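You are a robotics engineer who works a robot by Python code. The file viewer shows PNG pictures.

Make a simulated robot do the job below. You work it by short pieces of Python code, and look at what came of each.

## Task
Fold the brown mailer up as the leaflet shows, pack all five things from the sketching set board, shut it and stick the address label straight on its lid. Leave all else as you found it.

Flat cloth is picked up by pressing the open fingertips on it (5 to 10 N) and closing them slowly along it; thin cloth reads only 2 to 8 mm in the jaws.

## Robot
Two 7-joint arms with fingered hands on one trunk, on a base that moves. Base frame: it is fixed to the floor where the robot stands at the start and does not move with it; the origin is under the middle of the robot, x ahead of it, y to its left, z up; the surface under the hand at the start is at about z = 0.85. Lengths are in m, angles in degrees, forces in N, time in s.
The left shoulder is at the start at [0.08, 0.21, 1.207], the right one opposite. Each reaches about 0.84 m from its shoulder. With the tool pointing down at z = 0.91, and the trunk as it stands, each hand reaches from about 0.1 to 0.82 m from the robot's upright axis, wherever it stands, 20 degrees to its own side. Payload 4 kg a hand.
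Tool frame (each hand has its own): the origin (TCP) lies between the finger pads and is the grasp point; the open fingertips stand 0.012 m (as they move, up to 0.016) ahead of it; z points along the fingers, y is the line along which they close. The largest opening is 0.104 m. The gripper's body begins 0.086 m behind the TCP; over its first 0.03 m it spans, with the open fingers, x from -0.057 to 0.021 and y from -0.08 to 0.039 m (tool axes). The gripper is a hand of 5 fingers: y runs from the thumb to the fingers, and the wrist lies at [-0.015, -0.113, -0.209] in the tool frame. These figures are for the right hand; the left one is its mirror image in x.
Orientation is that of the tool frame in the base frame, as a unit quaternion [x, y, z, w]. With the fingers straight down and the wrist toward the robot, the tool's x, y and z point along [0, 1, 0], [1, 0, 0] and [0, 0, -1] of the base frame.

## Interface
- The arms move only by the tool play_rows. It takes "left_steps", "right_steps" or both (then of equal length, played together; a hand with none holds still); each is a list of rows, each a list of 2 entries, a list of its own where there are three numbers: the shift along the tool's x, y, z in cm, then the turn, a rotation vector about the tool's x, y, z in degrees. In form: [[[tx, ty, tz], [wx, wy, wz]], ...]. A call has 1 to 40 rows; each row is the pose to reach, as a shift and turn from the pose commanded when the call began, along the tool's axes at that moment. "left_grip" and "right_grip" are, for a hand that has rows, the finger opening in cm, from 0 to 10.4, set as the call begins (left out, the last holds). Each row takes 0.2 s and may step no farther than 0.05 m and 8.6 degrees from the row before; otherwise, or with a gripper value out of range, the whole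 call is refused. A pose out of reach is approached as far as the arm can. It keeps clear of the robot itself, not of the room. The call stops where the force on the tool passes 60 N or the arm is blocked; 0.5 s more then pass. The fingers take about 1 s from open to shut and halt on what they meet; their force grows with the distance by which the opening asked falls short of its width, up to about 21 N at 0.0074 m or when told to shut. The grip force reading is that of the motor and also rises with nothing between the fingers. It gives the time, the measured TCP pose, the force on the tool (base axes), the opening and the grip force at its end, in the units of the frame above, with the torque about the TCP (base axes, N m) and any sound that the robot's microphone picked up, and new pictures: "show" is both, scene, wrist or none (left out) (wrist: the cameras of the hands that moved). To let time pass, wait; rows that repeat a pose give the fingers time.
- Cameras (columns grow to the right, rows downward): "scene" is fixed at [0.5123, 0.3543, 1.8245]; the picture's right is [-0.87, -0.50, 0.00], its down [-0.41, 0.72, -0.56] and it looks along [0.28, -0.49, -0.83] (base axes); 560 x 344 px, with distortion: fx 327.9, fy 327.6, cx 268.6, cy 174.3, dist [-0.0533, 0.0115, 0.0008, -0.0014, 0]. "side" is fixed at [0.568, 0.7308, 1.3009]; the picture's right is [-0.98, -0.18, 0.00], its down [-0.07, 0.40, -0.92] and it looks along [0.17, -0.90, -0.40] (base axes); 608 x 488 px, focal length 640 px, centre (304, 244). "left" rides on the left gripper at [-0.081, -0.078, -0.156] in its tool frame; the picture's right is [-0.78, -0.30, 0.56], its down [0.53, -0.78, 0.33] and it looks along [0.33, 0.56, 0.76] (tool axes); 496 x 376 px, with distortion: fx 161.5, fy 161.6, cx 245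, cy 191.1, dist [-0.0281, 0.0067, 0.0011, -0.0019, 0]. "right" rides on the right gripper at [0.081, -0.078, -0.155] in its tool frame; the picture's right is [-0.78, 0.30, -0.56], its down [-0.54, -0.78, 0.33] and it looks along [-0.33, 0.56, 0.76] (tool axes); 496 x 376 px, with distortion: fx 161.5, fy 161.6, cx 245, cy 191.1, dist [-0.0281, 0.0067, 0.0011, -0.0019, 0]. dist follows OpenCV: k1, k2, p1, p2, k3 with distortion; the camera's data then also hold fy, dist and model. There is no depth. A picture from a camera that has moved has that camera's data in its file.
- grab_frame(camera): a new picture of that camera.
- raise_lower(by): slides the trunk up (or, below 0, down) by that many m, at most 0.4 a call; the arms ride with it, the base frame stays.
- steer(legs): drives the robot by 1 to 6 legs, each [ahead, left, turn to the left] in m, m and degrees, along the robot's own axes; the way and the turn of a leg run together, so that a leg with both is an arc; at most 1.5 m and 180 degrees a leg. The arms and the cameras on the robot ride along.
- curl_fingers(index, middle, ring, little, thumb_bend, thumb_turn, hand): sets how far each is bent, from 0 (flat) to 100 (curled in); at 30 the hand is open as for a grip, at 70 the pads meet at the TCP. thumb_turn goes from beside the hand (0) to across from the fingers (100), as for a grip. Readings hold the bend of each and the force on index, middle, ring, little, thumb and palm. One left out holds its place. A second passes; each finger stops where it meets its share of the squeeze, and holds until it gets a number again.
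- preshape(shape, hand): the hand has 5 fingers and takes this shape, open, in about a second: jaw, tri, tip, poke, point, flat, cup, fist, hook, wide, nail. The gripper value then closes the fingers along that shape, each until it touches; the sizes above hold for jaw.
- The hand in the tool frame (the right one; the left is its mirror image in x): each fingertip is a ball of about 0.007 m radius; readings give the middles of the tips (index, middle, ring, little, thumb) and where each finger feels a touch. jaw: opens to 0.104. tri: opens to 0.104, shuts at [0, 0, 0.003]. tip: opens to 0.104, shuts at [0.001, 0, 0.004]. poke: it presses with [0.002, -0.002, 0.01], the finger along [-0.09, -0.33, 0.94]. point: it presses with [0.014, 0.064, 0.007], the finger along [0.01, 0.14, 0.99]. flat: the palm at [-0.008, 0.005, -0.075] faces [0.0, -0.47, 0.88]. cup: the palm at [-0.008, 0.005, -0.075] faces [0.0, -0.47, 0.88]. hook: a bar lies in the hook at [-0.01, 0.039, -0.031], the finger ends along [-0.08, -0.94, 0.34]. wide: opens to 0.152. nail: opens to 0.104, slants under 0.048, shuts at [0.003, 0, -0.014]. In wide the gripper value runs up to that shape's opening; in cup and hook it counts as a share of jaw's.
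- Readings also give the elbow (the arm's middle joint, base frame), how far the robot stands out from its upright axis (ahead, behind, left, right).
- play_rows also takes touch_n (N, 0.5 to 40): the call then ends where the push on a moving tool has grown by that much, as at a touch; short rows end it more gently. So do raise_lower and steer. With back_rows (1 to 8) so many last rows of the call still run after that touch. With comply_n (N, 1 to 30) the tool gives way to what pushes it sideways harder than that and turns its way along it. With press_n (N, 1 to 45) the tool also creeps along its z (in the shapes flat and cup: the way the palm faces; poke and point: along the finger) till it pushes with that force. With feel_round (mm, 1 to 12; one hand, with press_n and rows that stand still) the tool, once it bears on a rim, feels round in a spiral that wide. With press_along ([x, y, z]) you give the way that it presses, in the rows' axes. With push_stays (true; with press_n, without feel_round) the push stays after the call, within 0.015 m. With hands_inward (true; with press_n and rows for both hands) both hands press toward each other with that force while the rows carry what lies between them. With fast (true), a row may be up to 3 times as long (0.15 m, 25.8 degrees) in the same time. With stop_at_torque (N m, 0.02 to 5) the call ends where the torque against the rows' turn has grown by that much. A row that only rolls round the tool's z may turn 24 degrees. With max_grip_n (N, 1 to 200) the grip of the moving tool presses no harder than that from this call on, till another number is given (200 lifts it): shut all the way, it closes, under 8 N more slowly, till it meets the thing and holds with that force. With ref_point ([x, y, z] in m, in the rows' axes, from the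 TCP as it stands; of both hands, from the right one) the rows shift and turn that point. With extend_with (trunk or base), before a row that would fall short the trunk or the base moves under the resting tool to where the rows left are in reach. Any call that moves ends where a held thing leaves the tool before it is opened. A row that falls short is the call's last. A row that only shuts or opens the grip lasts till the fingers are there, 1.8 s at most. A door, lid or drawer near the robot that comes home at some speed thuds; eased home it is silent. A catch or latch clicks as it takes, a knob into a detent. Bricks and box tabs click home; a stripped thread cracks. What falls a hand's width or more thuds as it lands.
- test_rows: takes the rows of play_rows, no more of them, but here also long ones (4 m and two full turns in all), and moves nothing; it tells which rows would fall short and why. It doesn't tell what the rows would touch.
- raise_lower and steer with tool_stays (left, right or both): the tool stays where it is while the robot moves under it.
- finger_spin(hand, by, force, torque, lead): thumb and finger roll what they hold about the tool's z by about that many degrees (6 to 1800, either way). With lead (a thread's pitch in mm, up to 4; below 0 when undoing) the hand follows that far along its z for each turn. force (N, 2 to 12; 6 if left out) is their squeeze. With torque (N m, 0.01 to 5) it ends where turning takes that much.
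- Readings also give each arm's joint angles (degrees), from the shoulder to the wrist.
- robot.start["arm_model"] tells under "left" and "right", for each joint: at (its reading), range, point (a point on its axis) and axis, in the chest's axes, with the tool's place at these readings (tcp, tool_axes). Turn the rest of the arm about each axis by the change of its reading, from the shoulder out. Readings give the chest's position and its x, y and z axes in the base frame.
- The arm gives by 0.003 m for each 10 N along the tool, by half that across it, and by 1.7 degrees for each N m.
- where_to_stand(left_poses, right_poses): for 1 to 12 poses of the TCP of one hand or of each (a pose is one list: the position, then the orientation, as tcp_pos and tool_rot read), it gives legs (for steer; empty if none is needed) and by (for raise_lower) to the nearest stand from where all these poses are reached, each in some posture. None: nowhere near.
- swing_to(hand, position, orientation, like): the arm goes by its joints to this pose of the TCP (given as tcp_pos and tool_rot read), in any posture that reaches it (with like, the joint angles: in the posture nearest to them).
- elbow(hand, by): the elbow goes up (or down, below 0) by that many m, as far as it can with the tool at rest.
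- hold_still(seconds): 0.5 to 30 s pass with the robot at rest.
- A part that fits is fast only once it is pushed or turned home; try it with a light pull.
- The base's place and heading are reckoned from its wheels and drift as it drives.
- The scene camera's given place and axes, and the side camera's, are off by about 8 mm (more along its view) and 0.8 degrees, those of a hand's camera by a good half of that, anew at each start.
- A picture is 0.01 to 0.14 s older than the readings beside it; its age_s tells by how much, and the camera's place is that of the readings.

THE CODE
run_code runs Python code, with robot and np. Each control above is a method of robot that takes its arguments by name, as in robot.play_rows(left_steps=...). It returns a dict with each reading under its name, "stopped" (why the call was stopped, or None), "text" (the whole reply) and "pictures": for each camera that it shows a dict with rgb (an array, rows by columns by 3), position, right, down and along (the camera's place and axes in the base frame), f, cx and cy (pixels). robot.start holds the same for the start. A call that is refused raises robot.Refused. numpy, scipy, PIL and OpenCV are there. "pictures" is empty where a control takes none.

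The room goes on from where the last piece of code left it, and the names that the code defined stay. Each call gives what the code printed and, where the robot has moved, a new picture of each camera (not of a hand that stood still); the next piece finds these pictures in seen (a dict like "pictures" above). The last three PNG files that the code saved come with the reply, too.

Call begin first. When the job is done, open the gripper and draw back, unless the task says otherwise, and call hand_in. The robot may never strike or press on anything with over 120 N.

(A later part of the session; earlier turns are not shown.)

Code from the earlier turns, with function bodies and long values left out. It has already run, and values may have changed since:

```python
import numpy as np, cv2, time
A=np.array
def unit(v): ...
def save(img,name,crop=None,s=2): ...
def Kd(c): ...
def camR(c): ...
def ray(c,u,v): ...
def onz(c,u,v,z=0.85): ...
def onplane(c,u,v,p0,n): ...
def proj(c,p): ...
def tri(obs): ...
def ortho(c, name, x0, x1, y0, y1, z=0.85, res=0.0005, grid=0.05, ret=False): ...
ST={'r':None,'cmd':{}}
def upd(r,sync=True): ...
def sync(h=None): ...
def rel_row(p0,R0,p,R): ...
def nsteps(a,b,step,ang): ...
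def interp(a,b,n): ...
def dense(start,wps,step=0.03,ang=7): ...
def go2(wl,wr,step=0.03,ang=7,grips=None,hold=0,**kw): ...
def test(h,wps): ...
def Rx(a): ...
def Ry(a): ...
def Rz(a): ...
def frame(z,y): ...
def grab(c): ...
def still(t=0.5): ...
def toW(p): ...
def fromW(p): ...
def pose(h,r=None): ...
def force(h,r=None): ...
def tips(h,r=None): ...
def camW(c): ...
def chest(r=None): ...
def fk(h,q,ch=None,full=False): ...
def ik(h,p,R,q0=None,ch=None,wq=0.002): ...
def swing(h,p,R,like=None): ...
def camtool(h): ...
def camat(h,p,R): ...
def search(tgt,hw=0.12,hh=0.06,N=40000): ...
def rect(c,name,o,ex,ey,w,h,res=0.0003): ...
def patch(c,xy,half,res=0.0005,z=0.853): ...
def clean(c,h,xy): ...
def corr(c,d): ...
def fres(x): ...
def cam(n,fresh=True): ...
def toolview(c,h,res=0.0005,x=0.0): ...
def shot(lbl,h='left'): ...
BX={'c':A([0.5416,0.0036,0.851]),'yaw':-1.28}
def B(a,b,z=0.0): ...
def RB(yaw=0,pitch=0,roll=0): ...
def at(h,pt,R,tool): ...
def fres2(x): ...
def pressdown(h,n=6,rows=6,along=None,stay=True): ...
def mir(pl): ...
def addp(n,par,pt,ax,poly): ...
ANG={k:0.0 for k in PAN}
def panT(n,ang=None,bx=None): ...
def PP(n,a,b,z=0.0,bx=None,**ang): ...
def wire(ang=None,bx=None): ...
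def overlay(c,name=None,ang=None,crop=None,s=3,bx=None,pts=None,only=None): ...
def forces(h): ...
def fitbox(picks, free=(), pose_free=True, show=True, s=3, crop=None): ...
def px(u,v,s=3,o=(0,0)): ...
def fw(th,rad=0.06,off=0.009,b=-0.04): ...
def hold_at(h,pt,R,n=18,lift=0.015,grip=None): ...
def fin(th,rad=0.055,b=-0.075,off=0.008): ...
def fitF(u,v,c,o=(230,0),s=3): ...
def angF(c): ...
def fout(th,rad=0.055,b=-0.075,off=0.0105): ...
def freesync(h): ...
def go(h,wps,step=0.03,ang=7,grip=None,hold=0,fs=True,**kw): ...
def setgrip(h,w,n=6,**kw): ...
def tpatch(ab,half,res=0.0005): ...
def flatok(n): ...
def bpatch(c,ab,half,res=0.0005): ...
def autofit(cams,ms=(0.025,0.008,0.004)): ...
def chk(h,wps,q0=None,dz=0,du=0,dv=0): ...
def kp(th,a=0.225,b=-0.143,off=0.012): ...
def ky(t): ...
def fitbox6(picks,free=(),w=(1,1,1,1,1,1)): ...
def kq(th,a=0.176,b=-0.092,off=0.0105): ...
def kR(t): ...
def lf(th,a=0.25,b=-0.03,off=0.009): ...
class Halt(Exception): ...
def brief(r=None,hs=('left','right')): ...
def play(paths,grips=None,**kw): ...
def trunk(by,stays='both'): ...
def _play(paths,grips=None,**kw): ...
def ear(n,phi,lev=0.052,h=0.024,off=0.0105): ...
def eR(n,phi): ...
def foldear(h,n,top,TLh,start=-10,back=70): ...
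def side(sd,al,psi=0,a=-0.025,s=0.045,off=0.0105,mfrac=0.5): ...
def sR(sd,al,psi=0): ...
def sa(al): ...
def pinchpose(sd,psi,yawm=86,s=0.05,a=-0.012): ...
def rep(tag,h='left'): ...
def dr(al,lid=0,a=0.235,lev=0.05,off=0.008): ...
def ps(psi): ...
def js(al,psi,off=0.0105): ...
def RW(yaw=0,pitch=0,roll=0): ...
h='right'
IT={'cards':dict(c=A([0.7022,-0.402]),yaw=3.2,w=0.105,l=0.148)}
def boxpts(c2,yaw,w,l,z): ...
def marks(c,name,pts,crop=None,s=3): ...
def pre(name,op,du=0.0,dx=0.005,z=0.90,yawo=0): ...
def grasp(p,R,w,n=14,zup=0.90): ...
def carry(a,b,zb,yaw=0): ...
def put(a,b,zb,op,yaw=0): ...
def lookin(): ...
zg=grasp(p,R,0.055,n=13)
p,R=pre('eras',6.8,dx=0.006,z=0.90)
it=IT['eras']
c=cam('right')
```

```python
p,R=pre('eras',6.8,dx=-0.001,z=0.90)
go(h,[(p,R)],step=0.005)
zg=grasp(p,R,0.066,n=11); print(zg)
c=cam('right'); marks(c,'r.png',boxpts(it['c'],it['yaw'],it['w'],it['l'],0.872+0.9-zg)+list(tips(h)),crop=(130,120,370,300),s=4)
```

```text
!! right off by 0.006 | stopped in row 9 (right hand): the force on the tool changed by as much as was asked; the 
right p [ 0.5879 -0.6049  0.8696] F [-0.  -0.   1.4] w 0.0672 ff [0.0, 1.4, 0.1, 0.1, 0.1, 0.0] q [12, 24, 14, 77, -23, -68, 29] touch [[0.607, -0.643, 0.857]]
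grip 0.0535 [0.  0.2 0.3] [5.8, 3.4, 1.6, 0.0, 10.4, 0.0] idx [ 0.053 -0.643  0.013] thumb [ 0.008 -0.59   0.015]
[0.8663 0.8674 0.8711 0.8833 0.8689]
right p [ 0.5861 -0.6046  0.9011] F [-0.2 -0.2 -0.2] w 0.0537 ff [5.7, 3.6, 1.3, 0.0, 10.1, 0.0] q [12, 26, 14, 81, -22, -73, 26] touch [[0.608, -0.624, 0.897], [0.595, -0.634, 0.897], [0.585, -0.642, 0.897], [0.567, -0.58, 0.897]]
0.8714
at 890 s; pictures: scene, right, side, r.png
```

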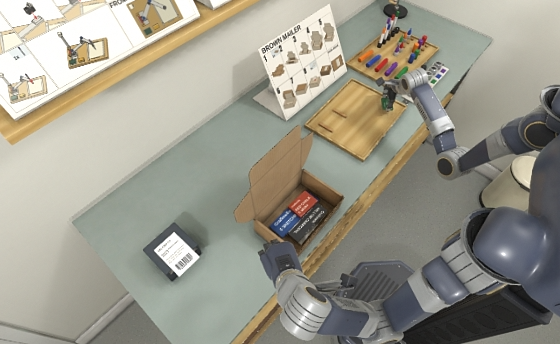

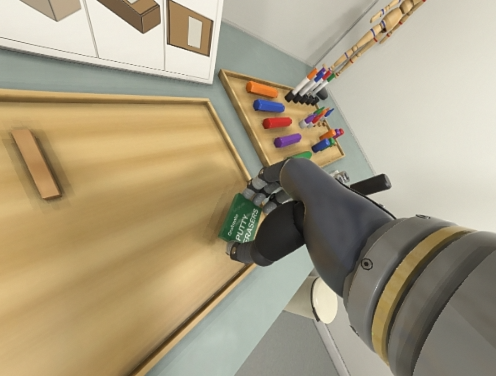

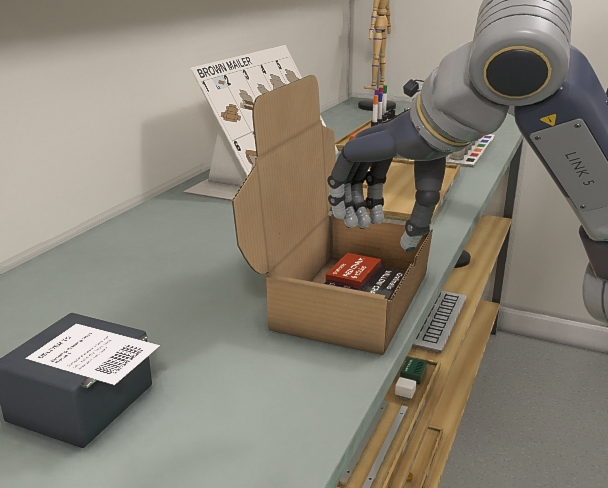

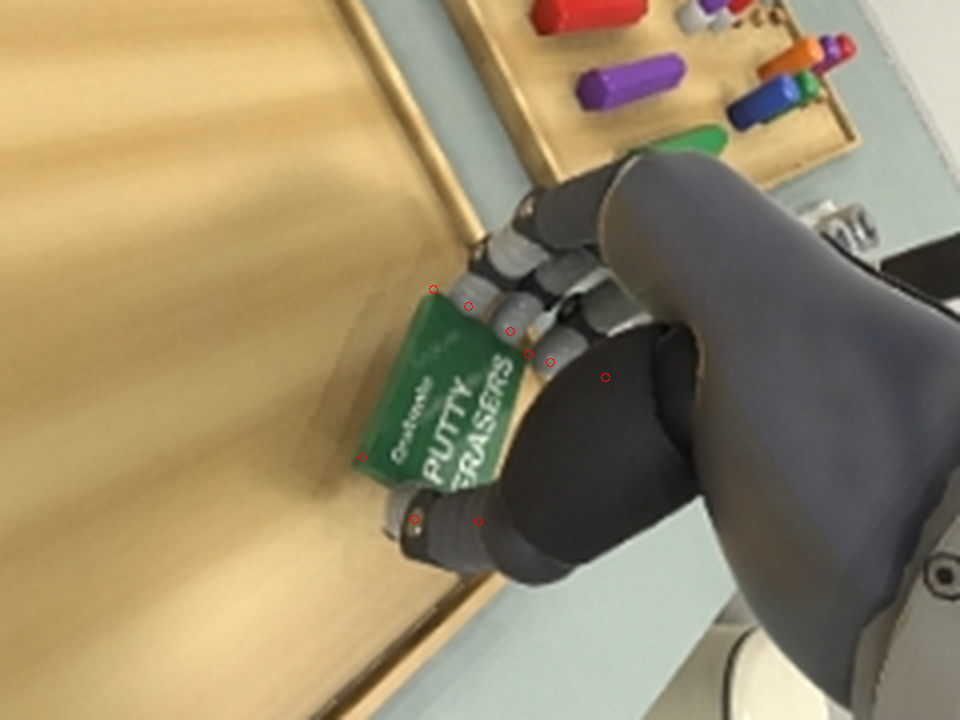

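```python
go(h,[(A([0.58,-0.58,0.945]),R),(A([0.56,-0.45,0.96]),RW(-20))],step=0.018,ang=6)
carry(0.011,0.043,0.0345,yaw=-1)
put(0.011,0.043,0.0345,6.2,yaw=-1)
lookin(); save(cam('scene')['rgb'],'s.png',(220,30,450,290),4)
```

```text
above 0.0528 [ 0.3  0.2 -0.6] [5.5, 4.3, 1.5, 0.1, 10.4, 0.1] idx [0.044 0.048 0.039] thumb [-0.025  0.043  0.041]
!! right off by 0.005 | stopped in row 6 (right hand): the force on the tool changed by as much as was asked; the 
down 0.0528 [ 0.3 -0.9  1. ] [5.6, 4.5, 2.8, 0.1, 11.0, 0.0] idx [0.044 0.049 0.031] thumb [-0.026  0.044  0.033]
right p [0.5449 0.0591 0.8889] F [ 0.3 -0.9  1. ] w 0.0528 ff [5.6, 4.5, 2.8, 0.1, 11.0, 0.0] q [-49, 48, -16, 44, -21, -72, 64] touch [[0.574, 0.065, 0.885], [0.574, 0.049, 0.886], [0.573, 0.035, 0.882], [0.515, 0.059, 0.886]]
open 0.0614 [-0.1 -0.1  0. ] [0.0, 0.0, 0.0, 0.1, 0.1, 0.1] idx [0.047 0.047 0.031] thumb [-0.029  0.043  0.031]
at 907 s; pictures: scene, right, side, l.png, o.png, s.png
```

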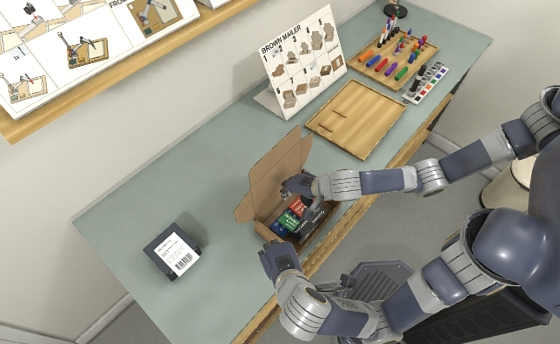

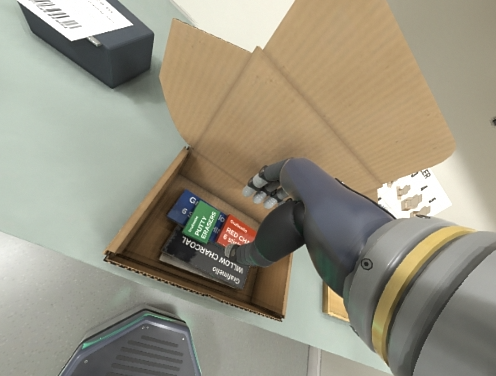

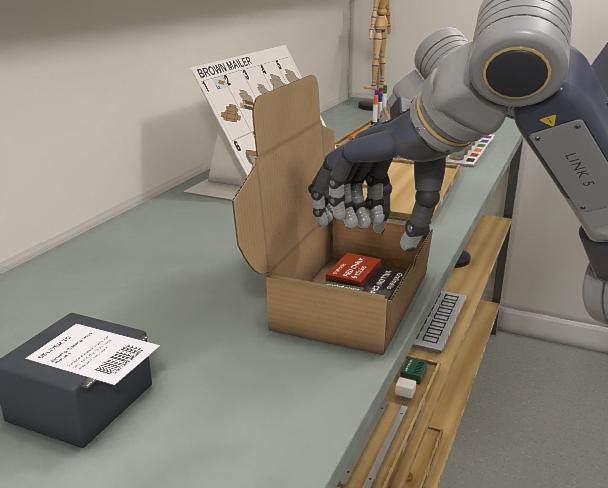

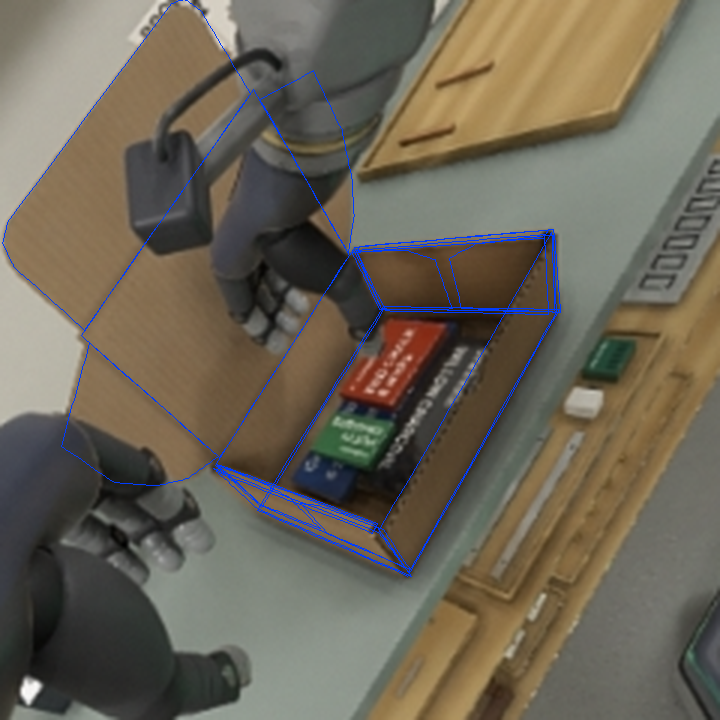

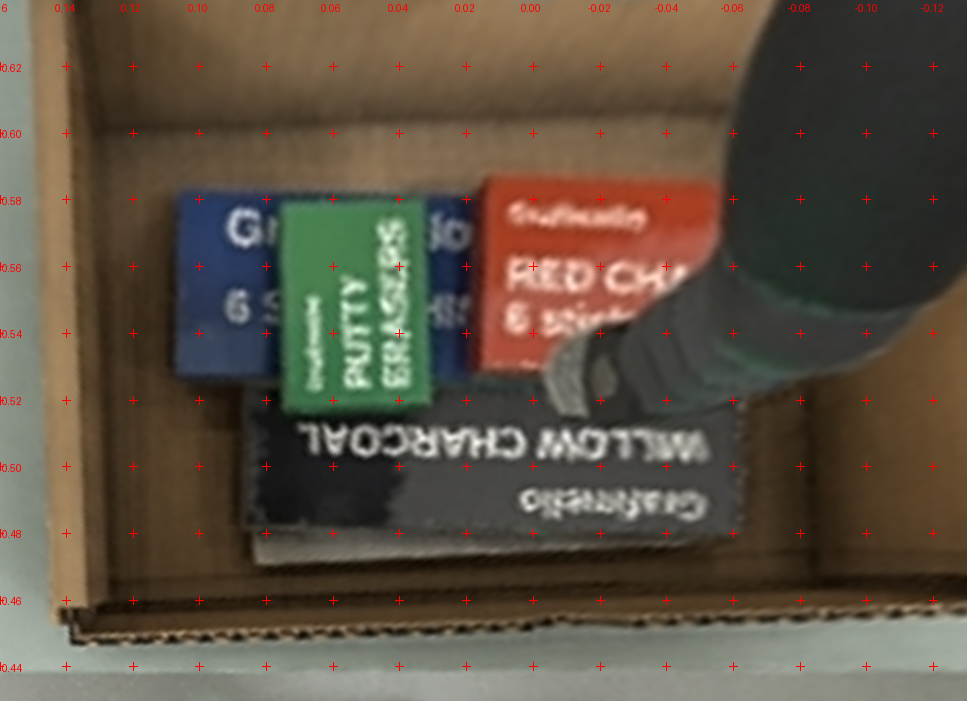

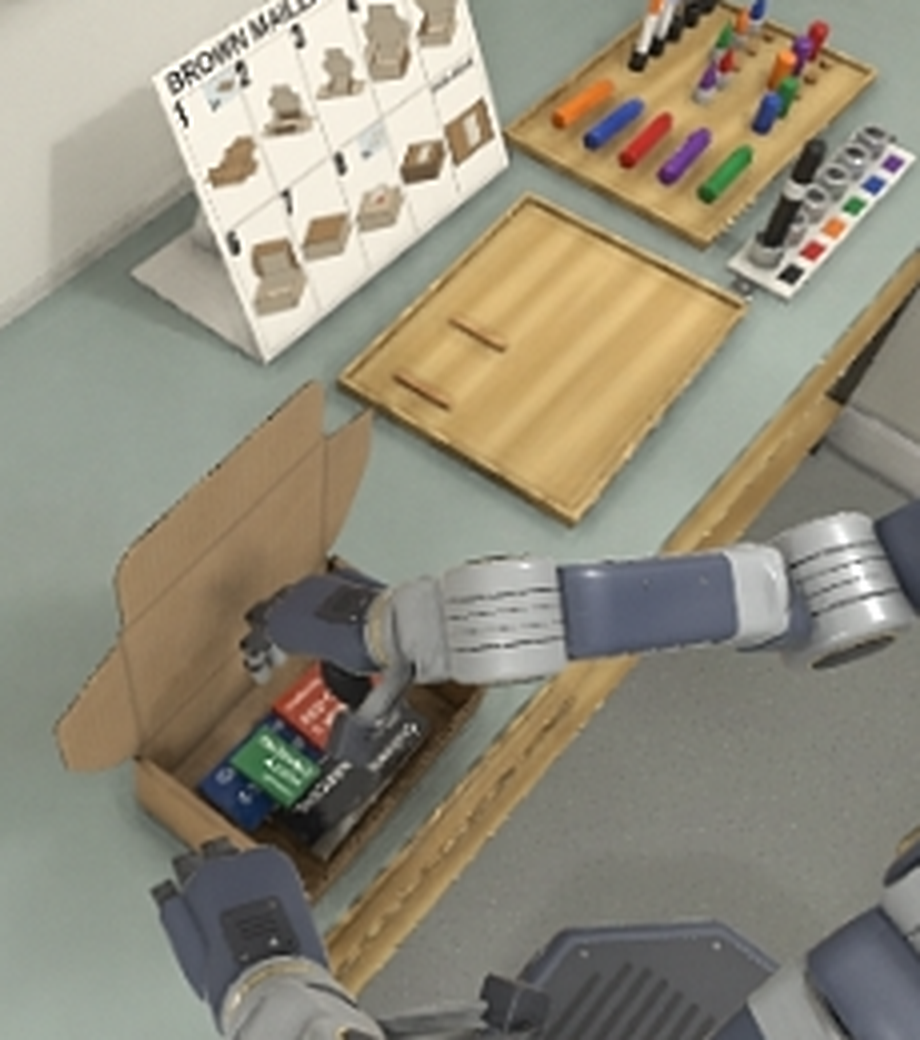

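```python
go(h,[(B(-0.02,-0.15,0.14),RB(0)),(A([0.62,-0.42,0.99]),RW(-10)),(A([0.755,-0.625,0.93]),RW(-30,5))],step=0.025,hold=4,grip=3)
c5=cam('right'); print(c5['position']); brief(hs=(h,))
save(c5['rgb'],'a.png',(0,0,300,190),4)
```

```text
[ 0.7154 -0.5074  1.08  ]
right p [ 0.7556 -0.6249  0.9303] F [ 0.1 -0.5 -0.1] w 0.0301 ff [0.1, 0.0, 0.0, 0.1, 0.1, 0.0] q [18, 54, 10, 39, -13, -51, 7] touch []
at 915 s; pictures: scene, right, side, a.png
```

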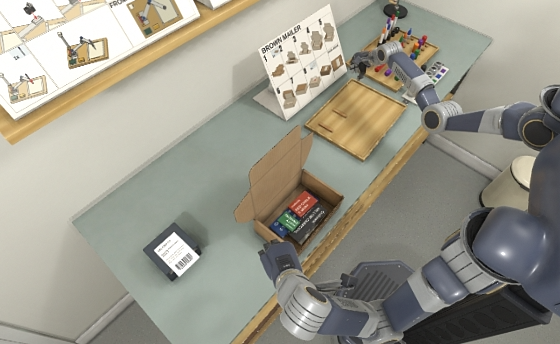

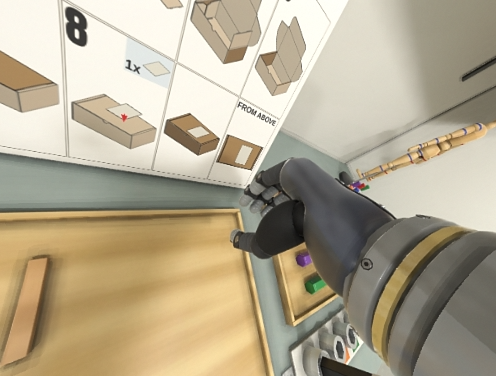

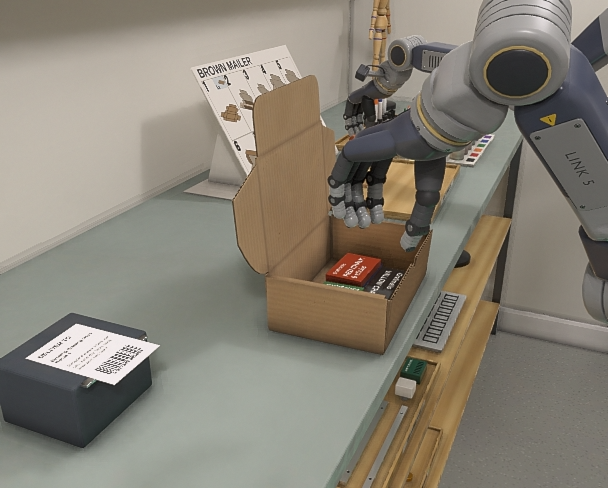

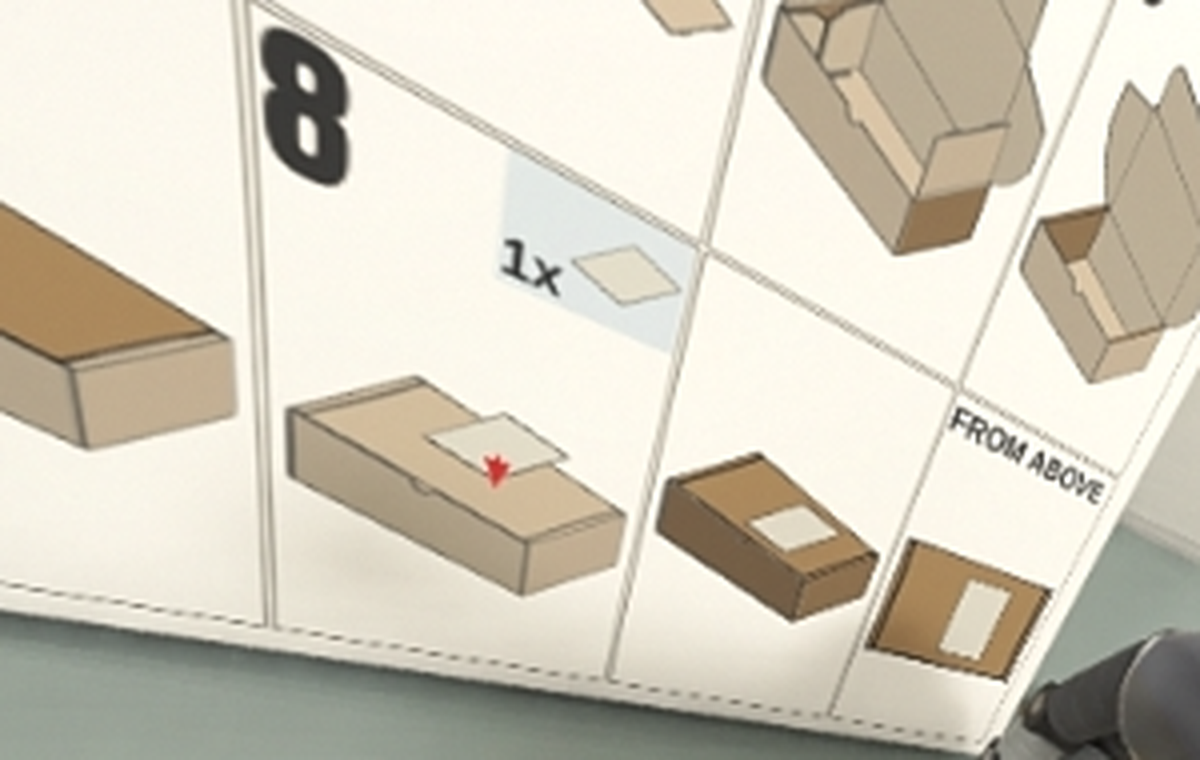

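```python
import cv2
src=np.float32([[913,540],[1052,591],[1007,680],[866,647]])/4-0.5
dst=np.float32([[100,100],[100+254*3,100],[100+254*3,100+161*3],[100,100+161*3]])
H=cv2.getPerspectiveTransform(src,dst)
im=cv2.warpPerspective(c5['rgb'],H,(960,690),flags=cv2.INTER_CUBIC); save(im,'a.png',None,1)
lab=cv2.perspectiveTransform((np.float32([[[971,579],[1011,592],[978,660],[938,650]]])/4-0.5),H)[0]
print(((lab-100)/3-[127,80.5]).round(1))
go(h,[(A([0.70,-0.58,0.99]),RW(-20,5)),(A([0.47,-0.38,1.05]),RW(20,8))],step=0.03)
```

```text
[[-18.7 -56.6]
 [ 55.8 -57.8]
 [ 56.3  59.4]
 [-18.1  59.4]]
at 918 s; pictures: scene, right, side, a.png
```

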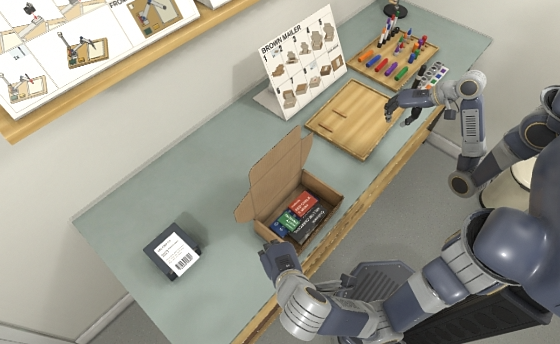

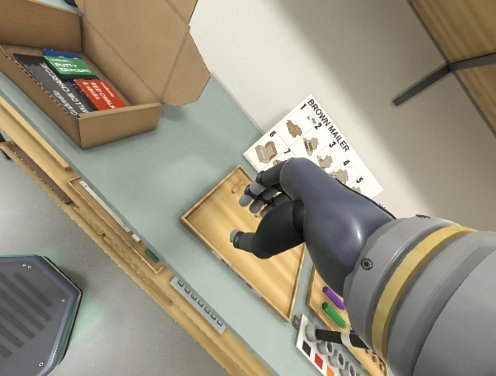

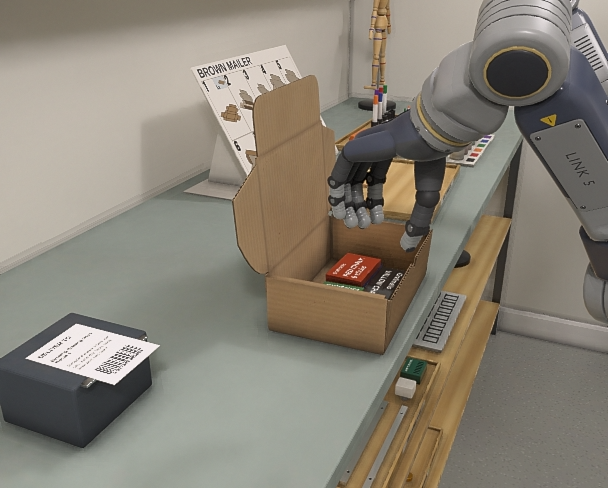

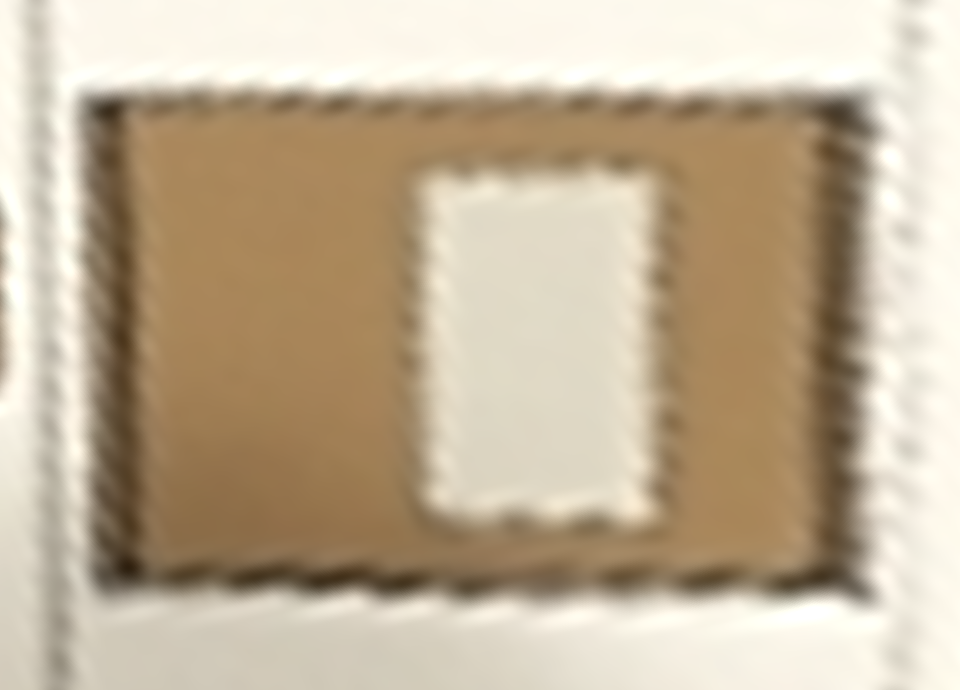

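```python
PT=A([0.014,0.062,0.0])
def dfl(sd,al,lid=-4,a=0.24,lev=0.05,off=0.0105):
    sg=1 if sd=='L' else -1
    return PP('D'+sd,a,sg*(0.112+lev),-off,**{'D'+sd:al,'lid':lid})
for al in (-10,45,90,135): print(al,((dfl('R',al)-BX['c'])@Rz(BX['yaw'])).round(3))
for dv in (0.18,):
    for roll in (90,70):
        print('roll',roll)
        chk('right',[(A([0.47,-0.2,1.05]),RW(20,8)),(A([0.50,-0.24,1.02]),RB(10,0,40))]+[at('right',dfl('R',al),RB(5,0,roll),PT) for al in (-20,45,90,135)],dv=dv)
    chk('left',[(B(0.01,0.04,0.05),RB(-68))],dv=dv)
print({k:v['range'] if isinstance(v,dict) and 'range' in v else None for k,v in enumerate(robot.start['arm_model']['right']['joints'])} if 'joints' in robot.start['arm_model']['right'] else robot.start['arm_model']['right'].keys())
```

```text
-10 [ 0.108 -0.16   0.157]
45 [ 0.061 -0.154  0.162]
90 [ 0.04  -0.121  0.164]
135 [ 0.049 -0.083  0.164]
roll 90
r [ 0.47 -0.2   1.05] err 0.0000 0.0 [  11.   13.    7.  130.   25. -104.  -24.] elb [ 0.19 -0.21  0.99] wr [ 0.34 -0.26  1.24]
r [ 0.5  -0.24  1.02] err 0.0000 0.0 [  20.   24.   22.   97.   48. -112.  -15.] elb [ 0.24 -0.23  1.01] wr [ 0.42 -0.41  1.17]
r [ 0.595 -0.145  0.996] err 0.0000 0.0 [  5.  27.  34.  57.  75. -93. -10.] elb [ 0.26 -0.2   1.01] wr [ 0.51 -0.37  0.98]
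r [ 0.541 -0.144  1.002] err 0.0000 0.0 [  2.  17.  35.  71.  80. -95.  -5.] elb [ 0.21 -0.19  0.99] wr [ 0.45 -0.37  0.99]
r [ 0.519 -0.112  1.004] err 0.0000 0.0 [ -3.   9.  33.  79.  85. -89.  -4.] elb [ 0.17 -0.19  0.99] wr [ 0.43 -0.33  0.99]
r [ 0.526 -0.074  1.003] err 0.0000 0.0 [ -8.   7.  30.  80.  87. -81.  -4.] elb [ 0.16 -0.19  0.99] wr [ 0.44 -0.29  0.99]
roll 70
r [ 0.47 -0.2   1.05] err 0.0000 0.0 [  11.   13.    7.  130.   25. -104.  -24.] elb [ 0.19 -0.21  0.99] wr [ 0.34 -0.26  1.24]
r [ 0.5  -0.24  1.02] err 0.0000 0.0 [  20.   24.   22.   97.   48. -112.  -15.] elb [ 0.24 -0.23  1.01] wr [ 0.42 -0.41  1.17]
r [ 0.596 -0.149  0.997] err 0.0000 0.0 [  7.  26.  27.  71.  63. -91.  -8.] elb [ 0.26 -0.2   1.01] wr [ 0.51 -0.36  1.05]
r [ 0.541 -0.149  1.003] err 0.0000 0.0 [  6.  17.  28.  83.  67. -94.  -5.] elb [ 0.21 -0.2   1.  ] wr [ 0.45 -0.36  1.06]
r [ 0.519 -0.117  1.005] err 0.0000 0.0 [  2.  10.  26.  91.  69. -89.  -1.] elb [ 0.17 -0.19  0.99] wr [ 0.43 -0.33  1.06]
r [ 0.527 -0.079  1.004] err 0.0000 0.0 [ -3.   9.  23.  92.  69. -82.   1.] elb [ 0.17 -0.19  0.99] wr [ 0.44 -0.29  1.06]
l [0.545 0.055 0.904] err 0.0000 0.0 [ 21.  28. -42.  85.  44. -78. -43.] elb [0.25 0.28 1.01] wr [0.51 0.17 1.11]
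dict_keys(['at', 'range', 'point', 'axis', 'slides', 'tcp', 'tool_axes'])
at 918 s; pictures: none, as the robot has not moved
```

```python
r=upd(robot.steer(legs=[[0,0.183,0]])); sync(); print(r['stopped'],r['robot x, y, heading'],chest()[0])
go2([(A([0.48,0.17,1.02]),RB(-50,8))],[(A([0.48,-0.16,1.02]),RB(50,8))],step=0.025,hold=3,grips={'left':0,'right':3})
cl=cam('left'); cr=cam('right')
overlay(cl,'l.png',s=3,crop=(100,0,390,290)); overlay(cr,'r.png',s=3,crop=(110,0,400,290)); brief()
```

```text
None [0.1862, 0.0112, -13.2] [0.0612 0.0168 1.2866]
left p [0.4791 0.1678 1.0202] F [ 0.1 -0.3 -0.1] w 0.0 ff [0.0, 0.0, 0.0, 0.0, 0.0, 0.0] q [53, 20, -46, 119, 49, -95, -32] touch []
right p [ 0.4791 -0.1623  1.0196] F [-0.1  0.  -0.1] w 0.0301 ff [0.0, 0.0, 0.1, 0.0, 0.1, 0.1] q [12, 17, 6, 116, 43, -108, -48] touch []
at 923 s; pictures: scene, right, left, side, l.png, r.png
```

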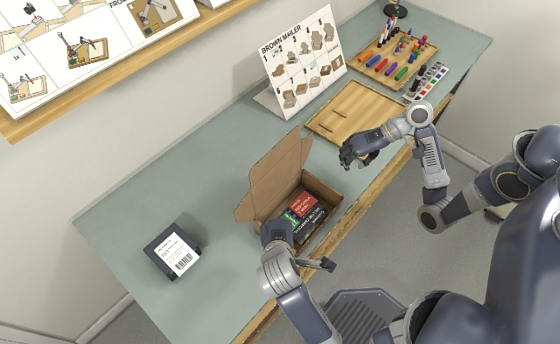

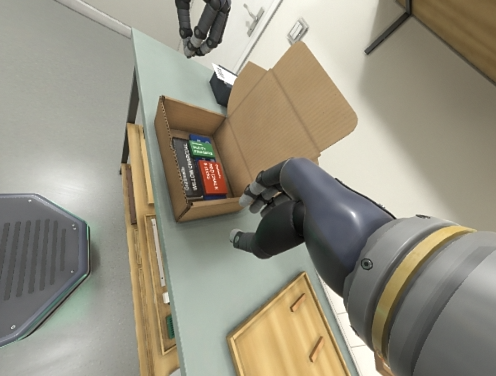

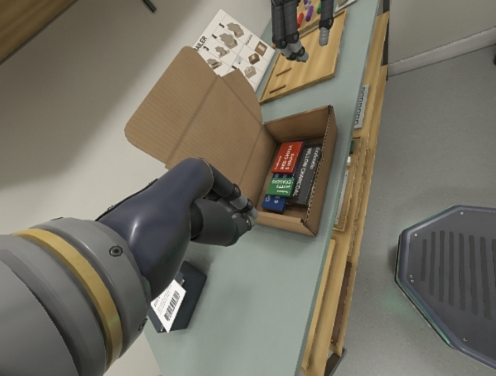

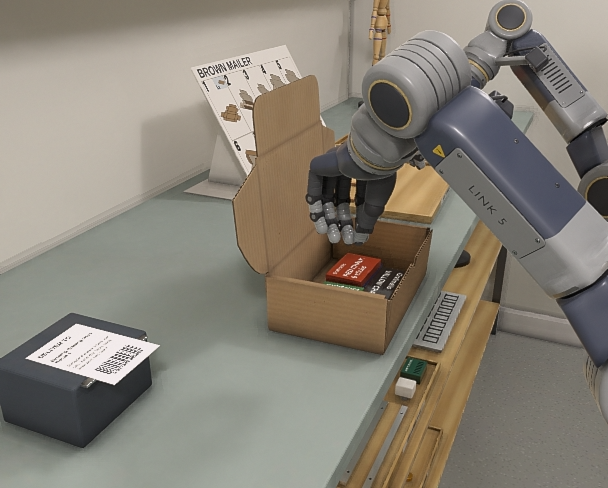

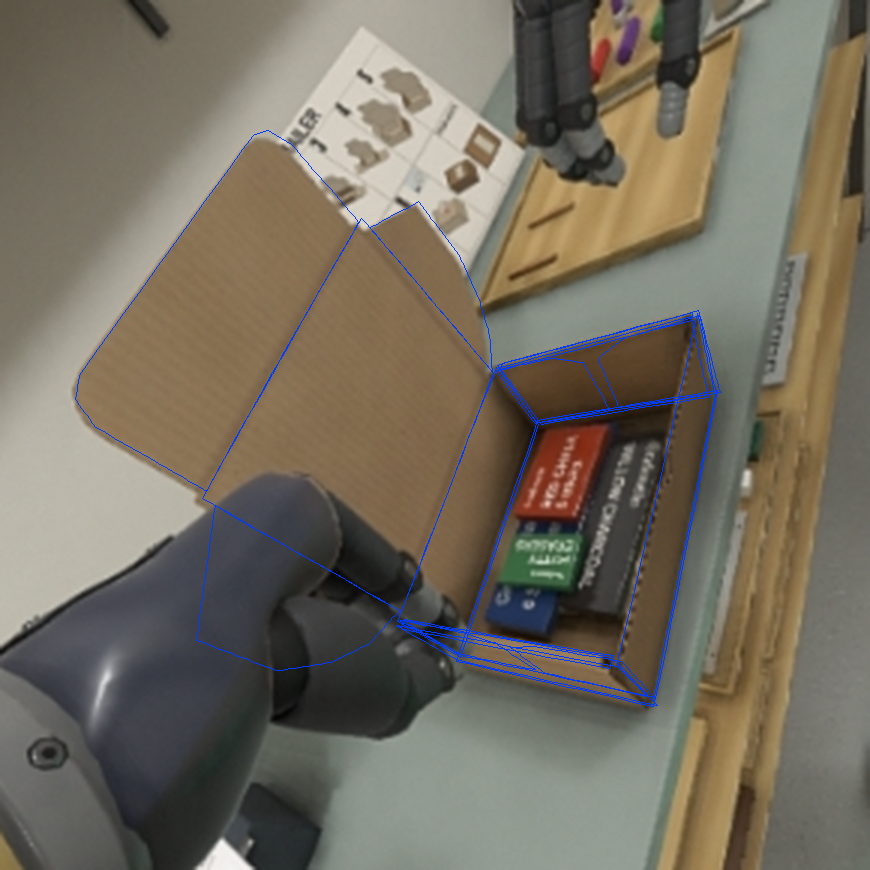

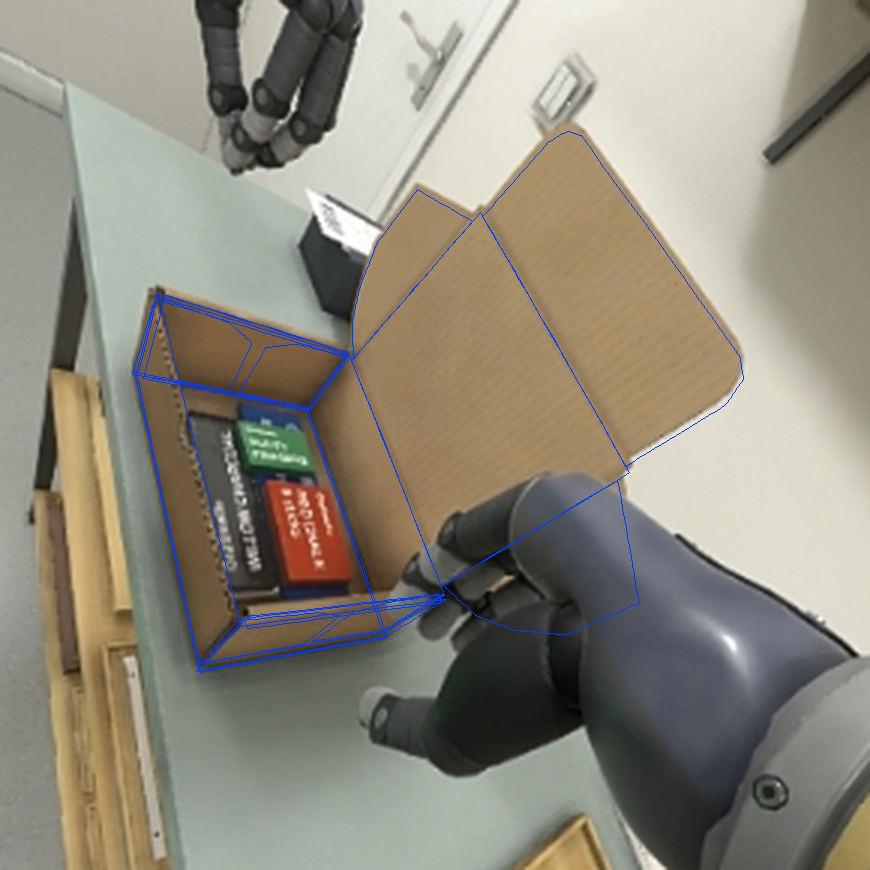

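```python
BX['c']=A([0.5362,0.0165,0.8535]); ANG.update(lid=-4,DR=-8,K=88,F=87)
go('left',[(B(0.0,0.06,0.14),RB(-68)),(B(0.006,0.040,0.065),RB(-68))],step=0.015)
go('left',[(B(0.006,0.040,0.04),RB(-68))],step=0.003,touch_n=3)
pressdown('left',14,8); brief(hs=('left',))
go('right',[(A([0.50,-0.25,1.02]),RB(15,0,35)),(A([0.54,-0.24,1.0]),RB(5,0,70))],step=0.025)
upd(robot.preshape(shape='point',hand='right')); print(ST['r']['right_fingertips'])
PT=A(ST['r']['right_fingertips'][0])
RF=RB(5,0,70)
go('right',[at('right',dfl('R',-8,lev=0.10,off=0.022),RF,PT)],step=0.02,hold=2)
overlay(cam('left'),'l.png',s=2); overlay(cam('right'),'r.png',s=2,pts=[dfl('R',-8),tips('right')[0]]); brief()
```

```text
!! left off by 0.002 | stopped in row 9 (left hand): the force on the tool changed by as much as was asked; the c
left p [0.5432 0.0558 0.8942] F [-1.1 -0.8 12.7] w 0.0 ff [0.1, 0.1, 0.0, 0.1, 0.0, 0.0] q [30, 30, -55, 85, 48, -73, -40] touch []
[[0.0139, 0.0665, -0.0022], [-0.0096, -0.0072, -0.0549], [-0.0246, -0.0103, -0.0583], [-0.0376, -0.011, -0.0602], [0.0175, 0.0339, -0.027]]
left p [0.5433 0.0559 0.8942] F [-1.5 -1.1 12.9] w 0.0 ff [0.1, 0.0, 0.0, 0.0, 0.0, 0.1] q [30, 30, -55, 85, 48, -73, -40] touch []
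right p [ 0.6017 -0.2006  0.9954] F [ 0.1 -0.1  0.2] w 0.0 ff [0.1, 0.0, 0.1, 0.0, 0.1, 0.0] q [14, 31, 27, 64, 61, -97, -12] touch []
at 938 s; pictures: scene, right, left, side, l.png, r.png
```

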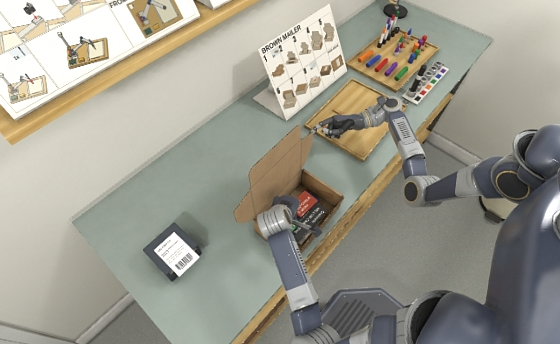

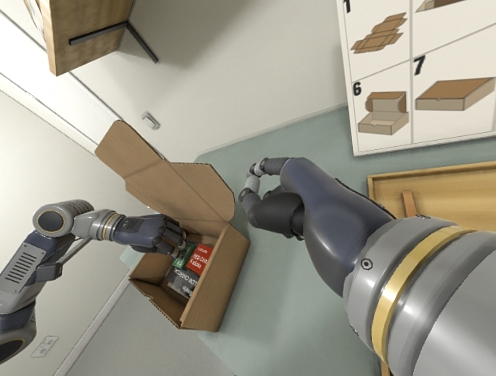

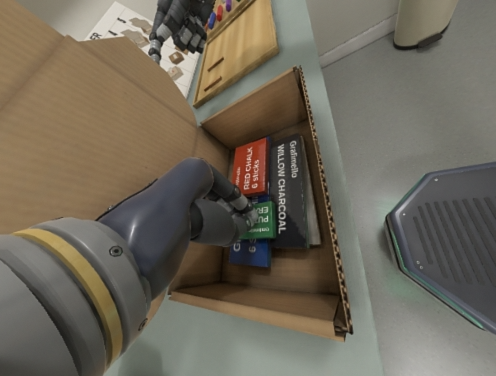

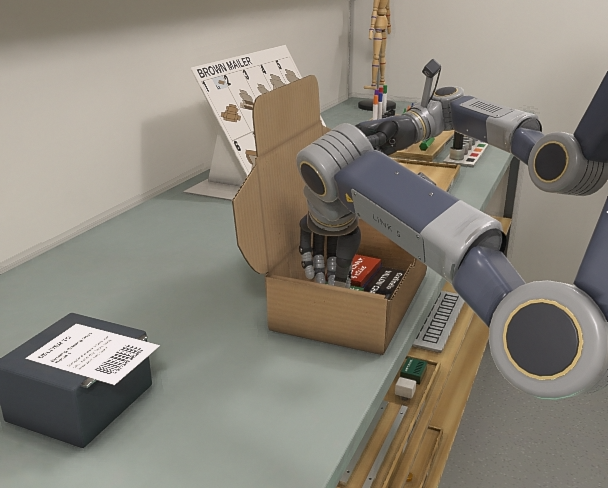

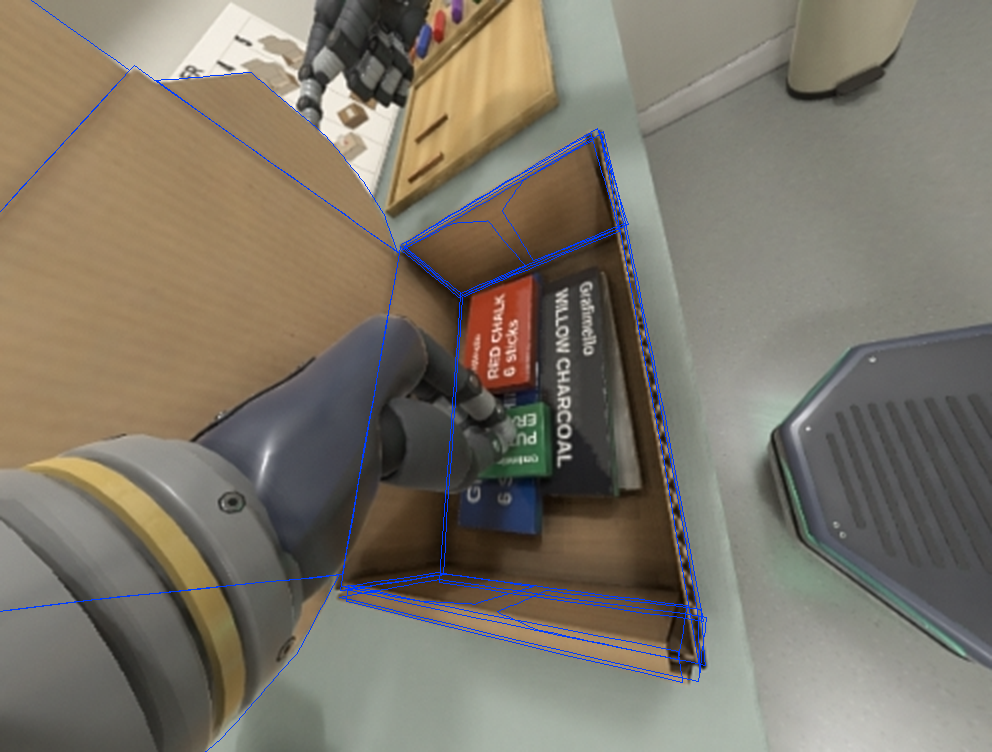

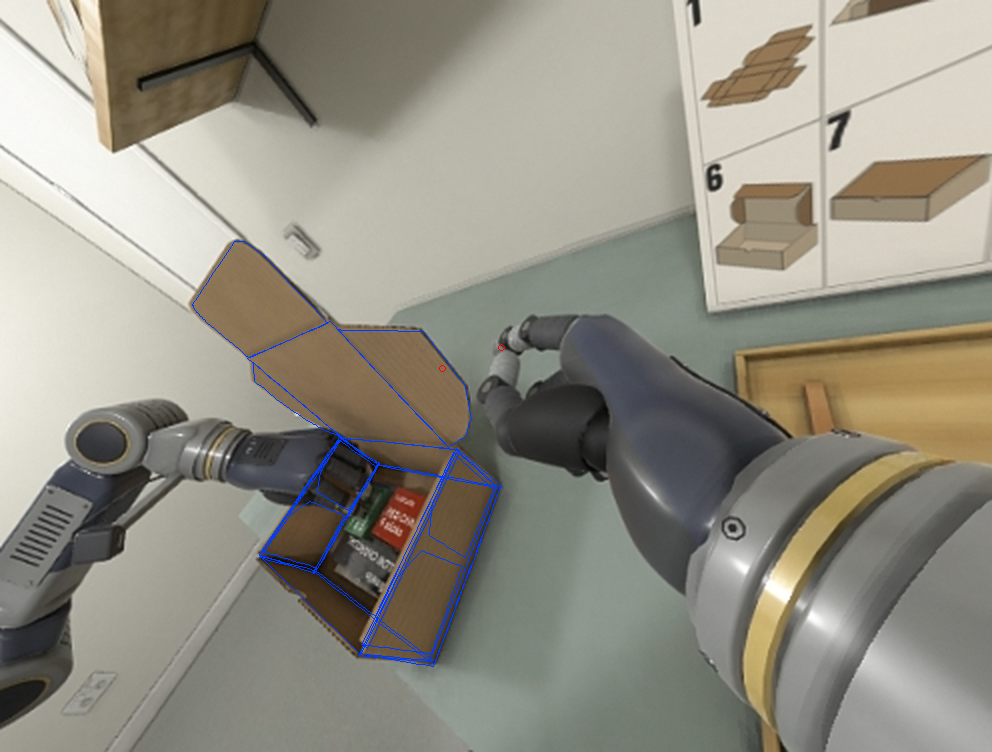

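```python
h='right'
go(h,[at(h,dfl('R',-8,lev=0.052,off=0.02),RF,PT)],step=0.01,hold=1); rep('behind',h)
for als,ld in (([-8,0,8,16,24],-1),([32,40,48,56],0),([64,72,80,88],-2)):
    go(h,[at(h,dfl('R',al,lid=ld,lev=0.052),RF,PT) for al in als],step=0.006,hold=2); rep('DR%d'%als[-1],h)
an={'DR':88,'lid':-2}
overlay(cam('left'),'l.png',ang=an,s=3,crop=(0,0,330,220)); overlay(cam('right'),'r.png',ang=an,s=3,crop=(50,80,350,376)); overlay(cam('side'),'s.png',ang=an,s=3,crop=(200,50,450,380)); brief()
```

```text
behind 0.0 [-0.3  0.1 -0.4] [0.0, 0.0, 0.1, 0.0, 0.0, 0.0] idx [ 0.111 -0.161  0.155] thumb [ 0.081 -0.187  0.168]
DR24 0.096 [ 1.4 -0.7 -0.1] [1.1, 0.0, 0.1, 0.1, 0.0, 0.0] idx [ 0.068 -0.164  0.158] thumb [ 0.039 -0.19   0.172]
DR56 0.096 [ 2.1 -2.1 -1. ] [2.8, 0.0, 0.1, 0.0, 0.0, 0.0] idx [ 0.042 -0.151  0.158] thumb [ 0.013 -0.177  0.172]
DR88 0.096 [ 1.2 -2.9 -0.5] [2.9, 0.0, 0.0, 0.1, 0.0, 0.0] idx [ 0.032 -0.125  0.162] thumb [ 0.003 -0.151  0.176]
left p [0.5399 0.055  0.8938] F [-3.8 -0.2 13.9] w 0.0 ff [0.0, 0.1, 0.1, 0.1, 0.0, 0.0] q [30, 30, -55, 85, 48, -73, -40] touch []
right p [ 0.5111 -0.1191  1.0037] F [ 1.2 -2.9 -0.5] w 0.096 ff [2.9, 0.0, 0.0, 0.1, 0.0, 0.0] q [2, 8, 27, 93, 70, -90, -2] touch [[0.575, -0.101, 1.017]]
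at 947 s; pictures: scene, right, side, l.png, r.png, s.png
```

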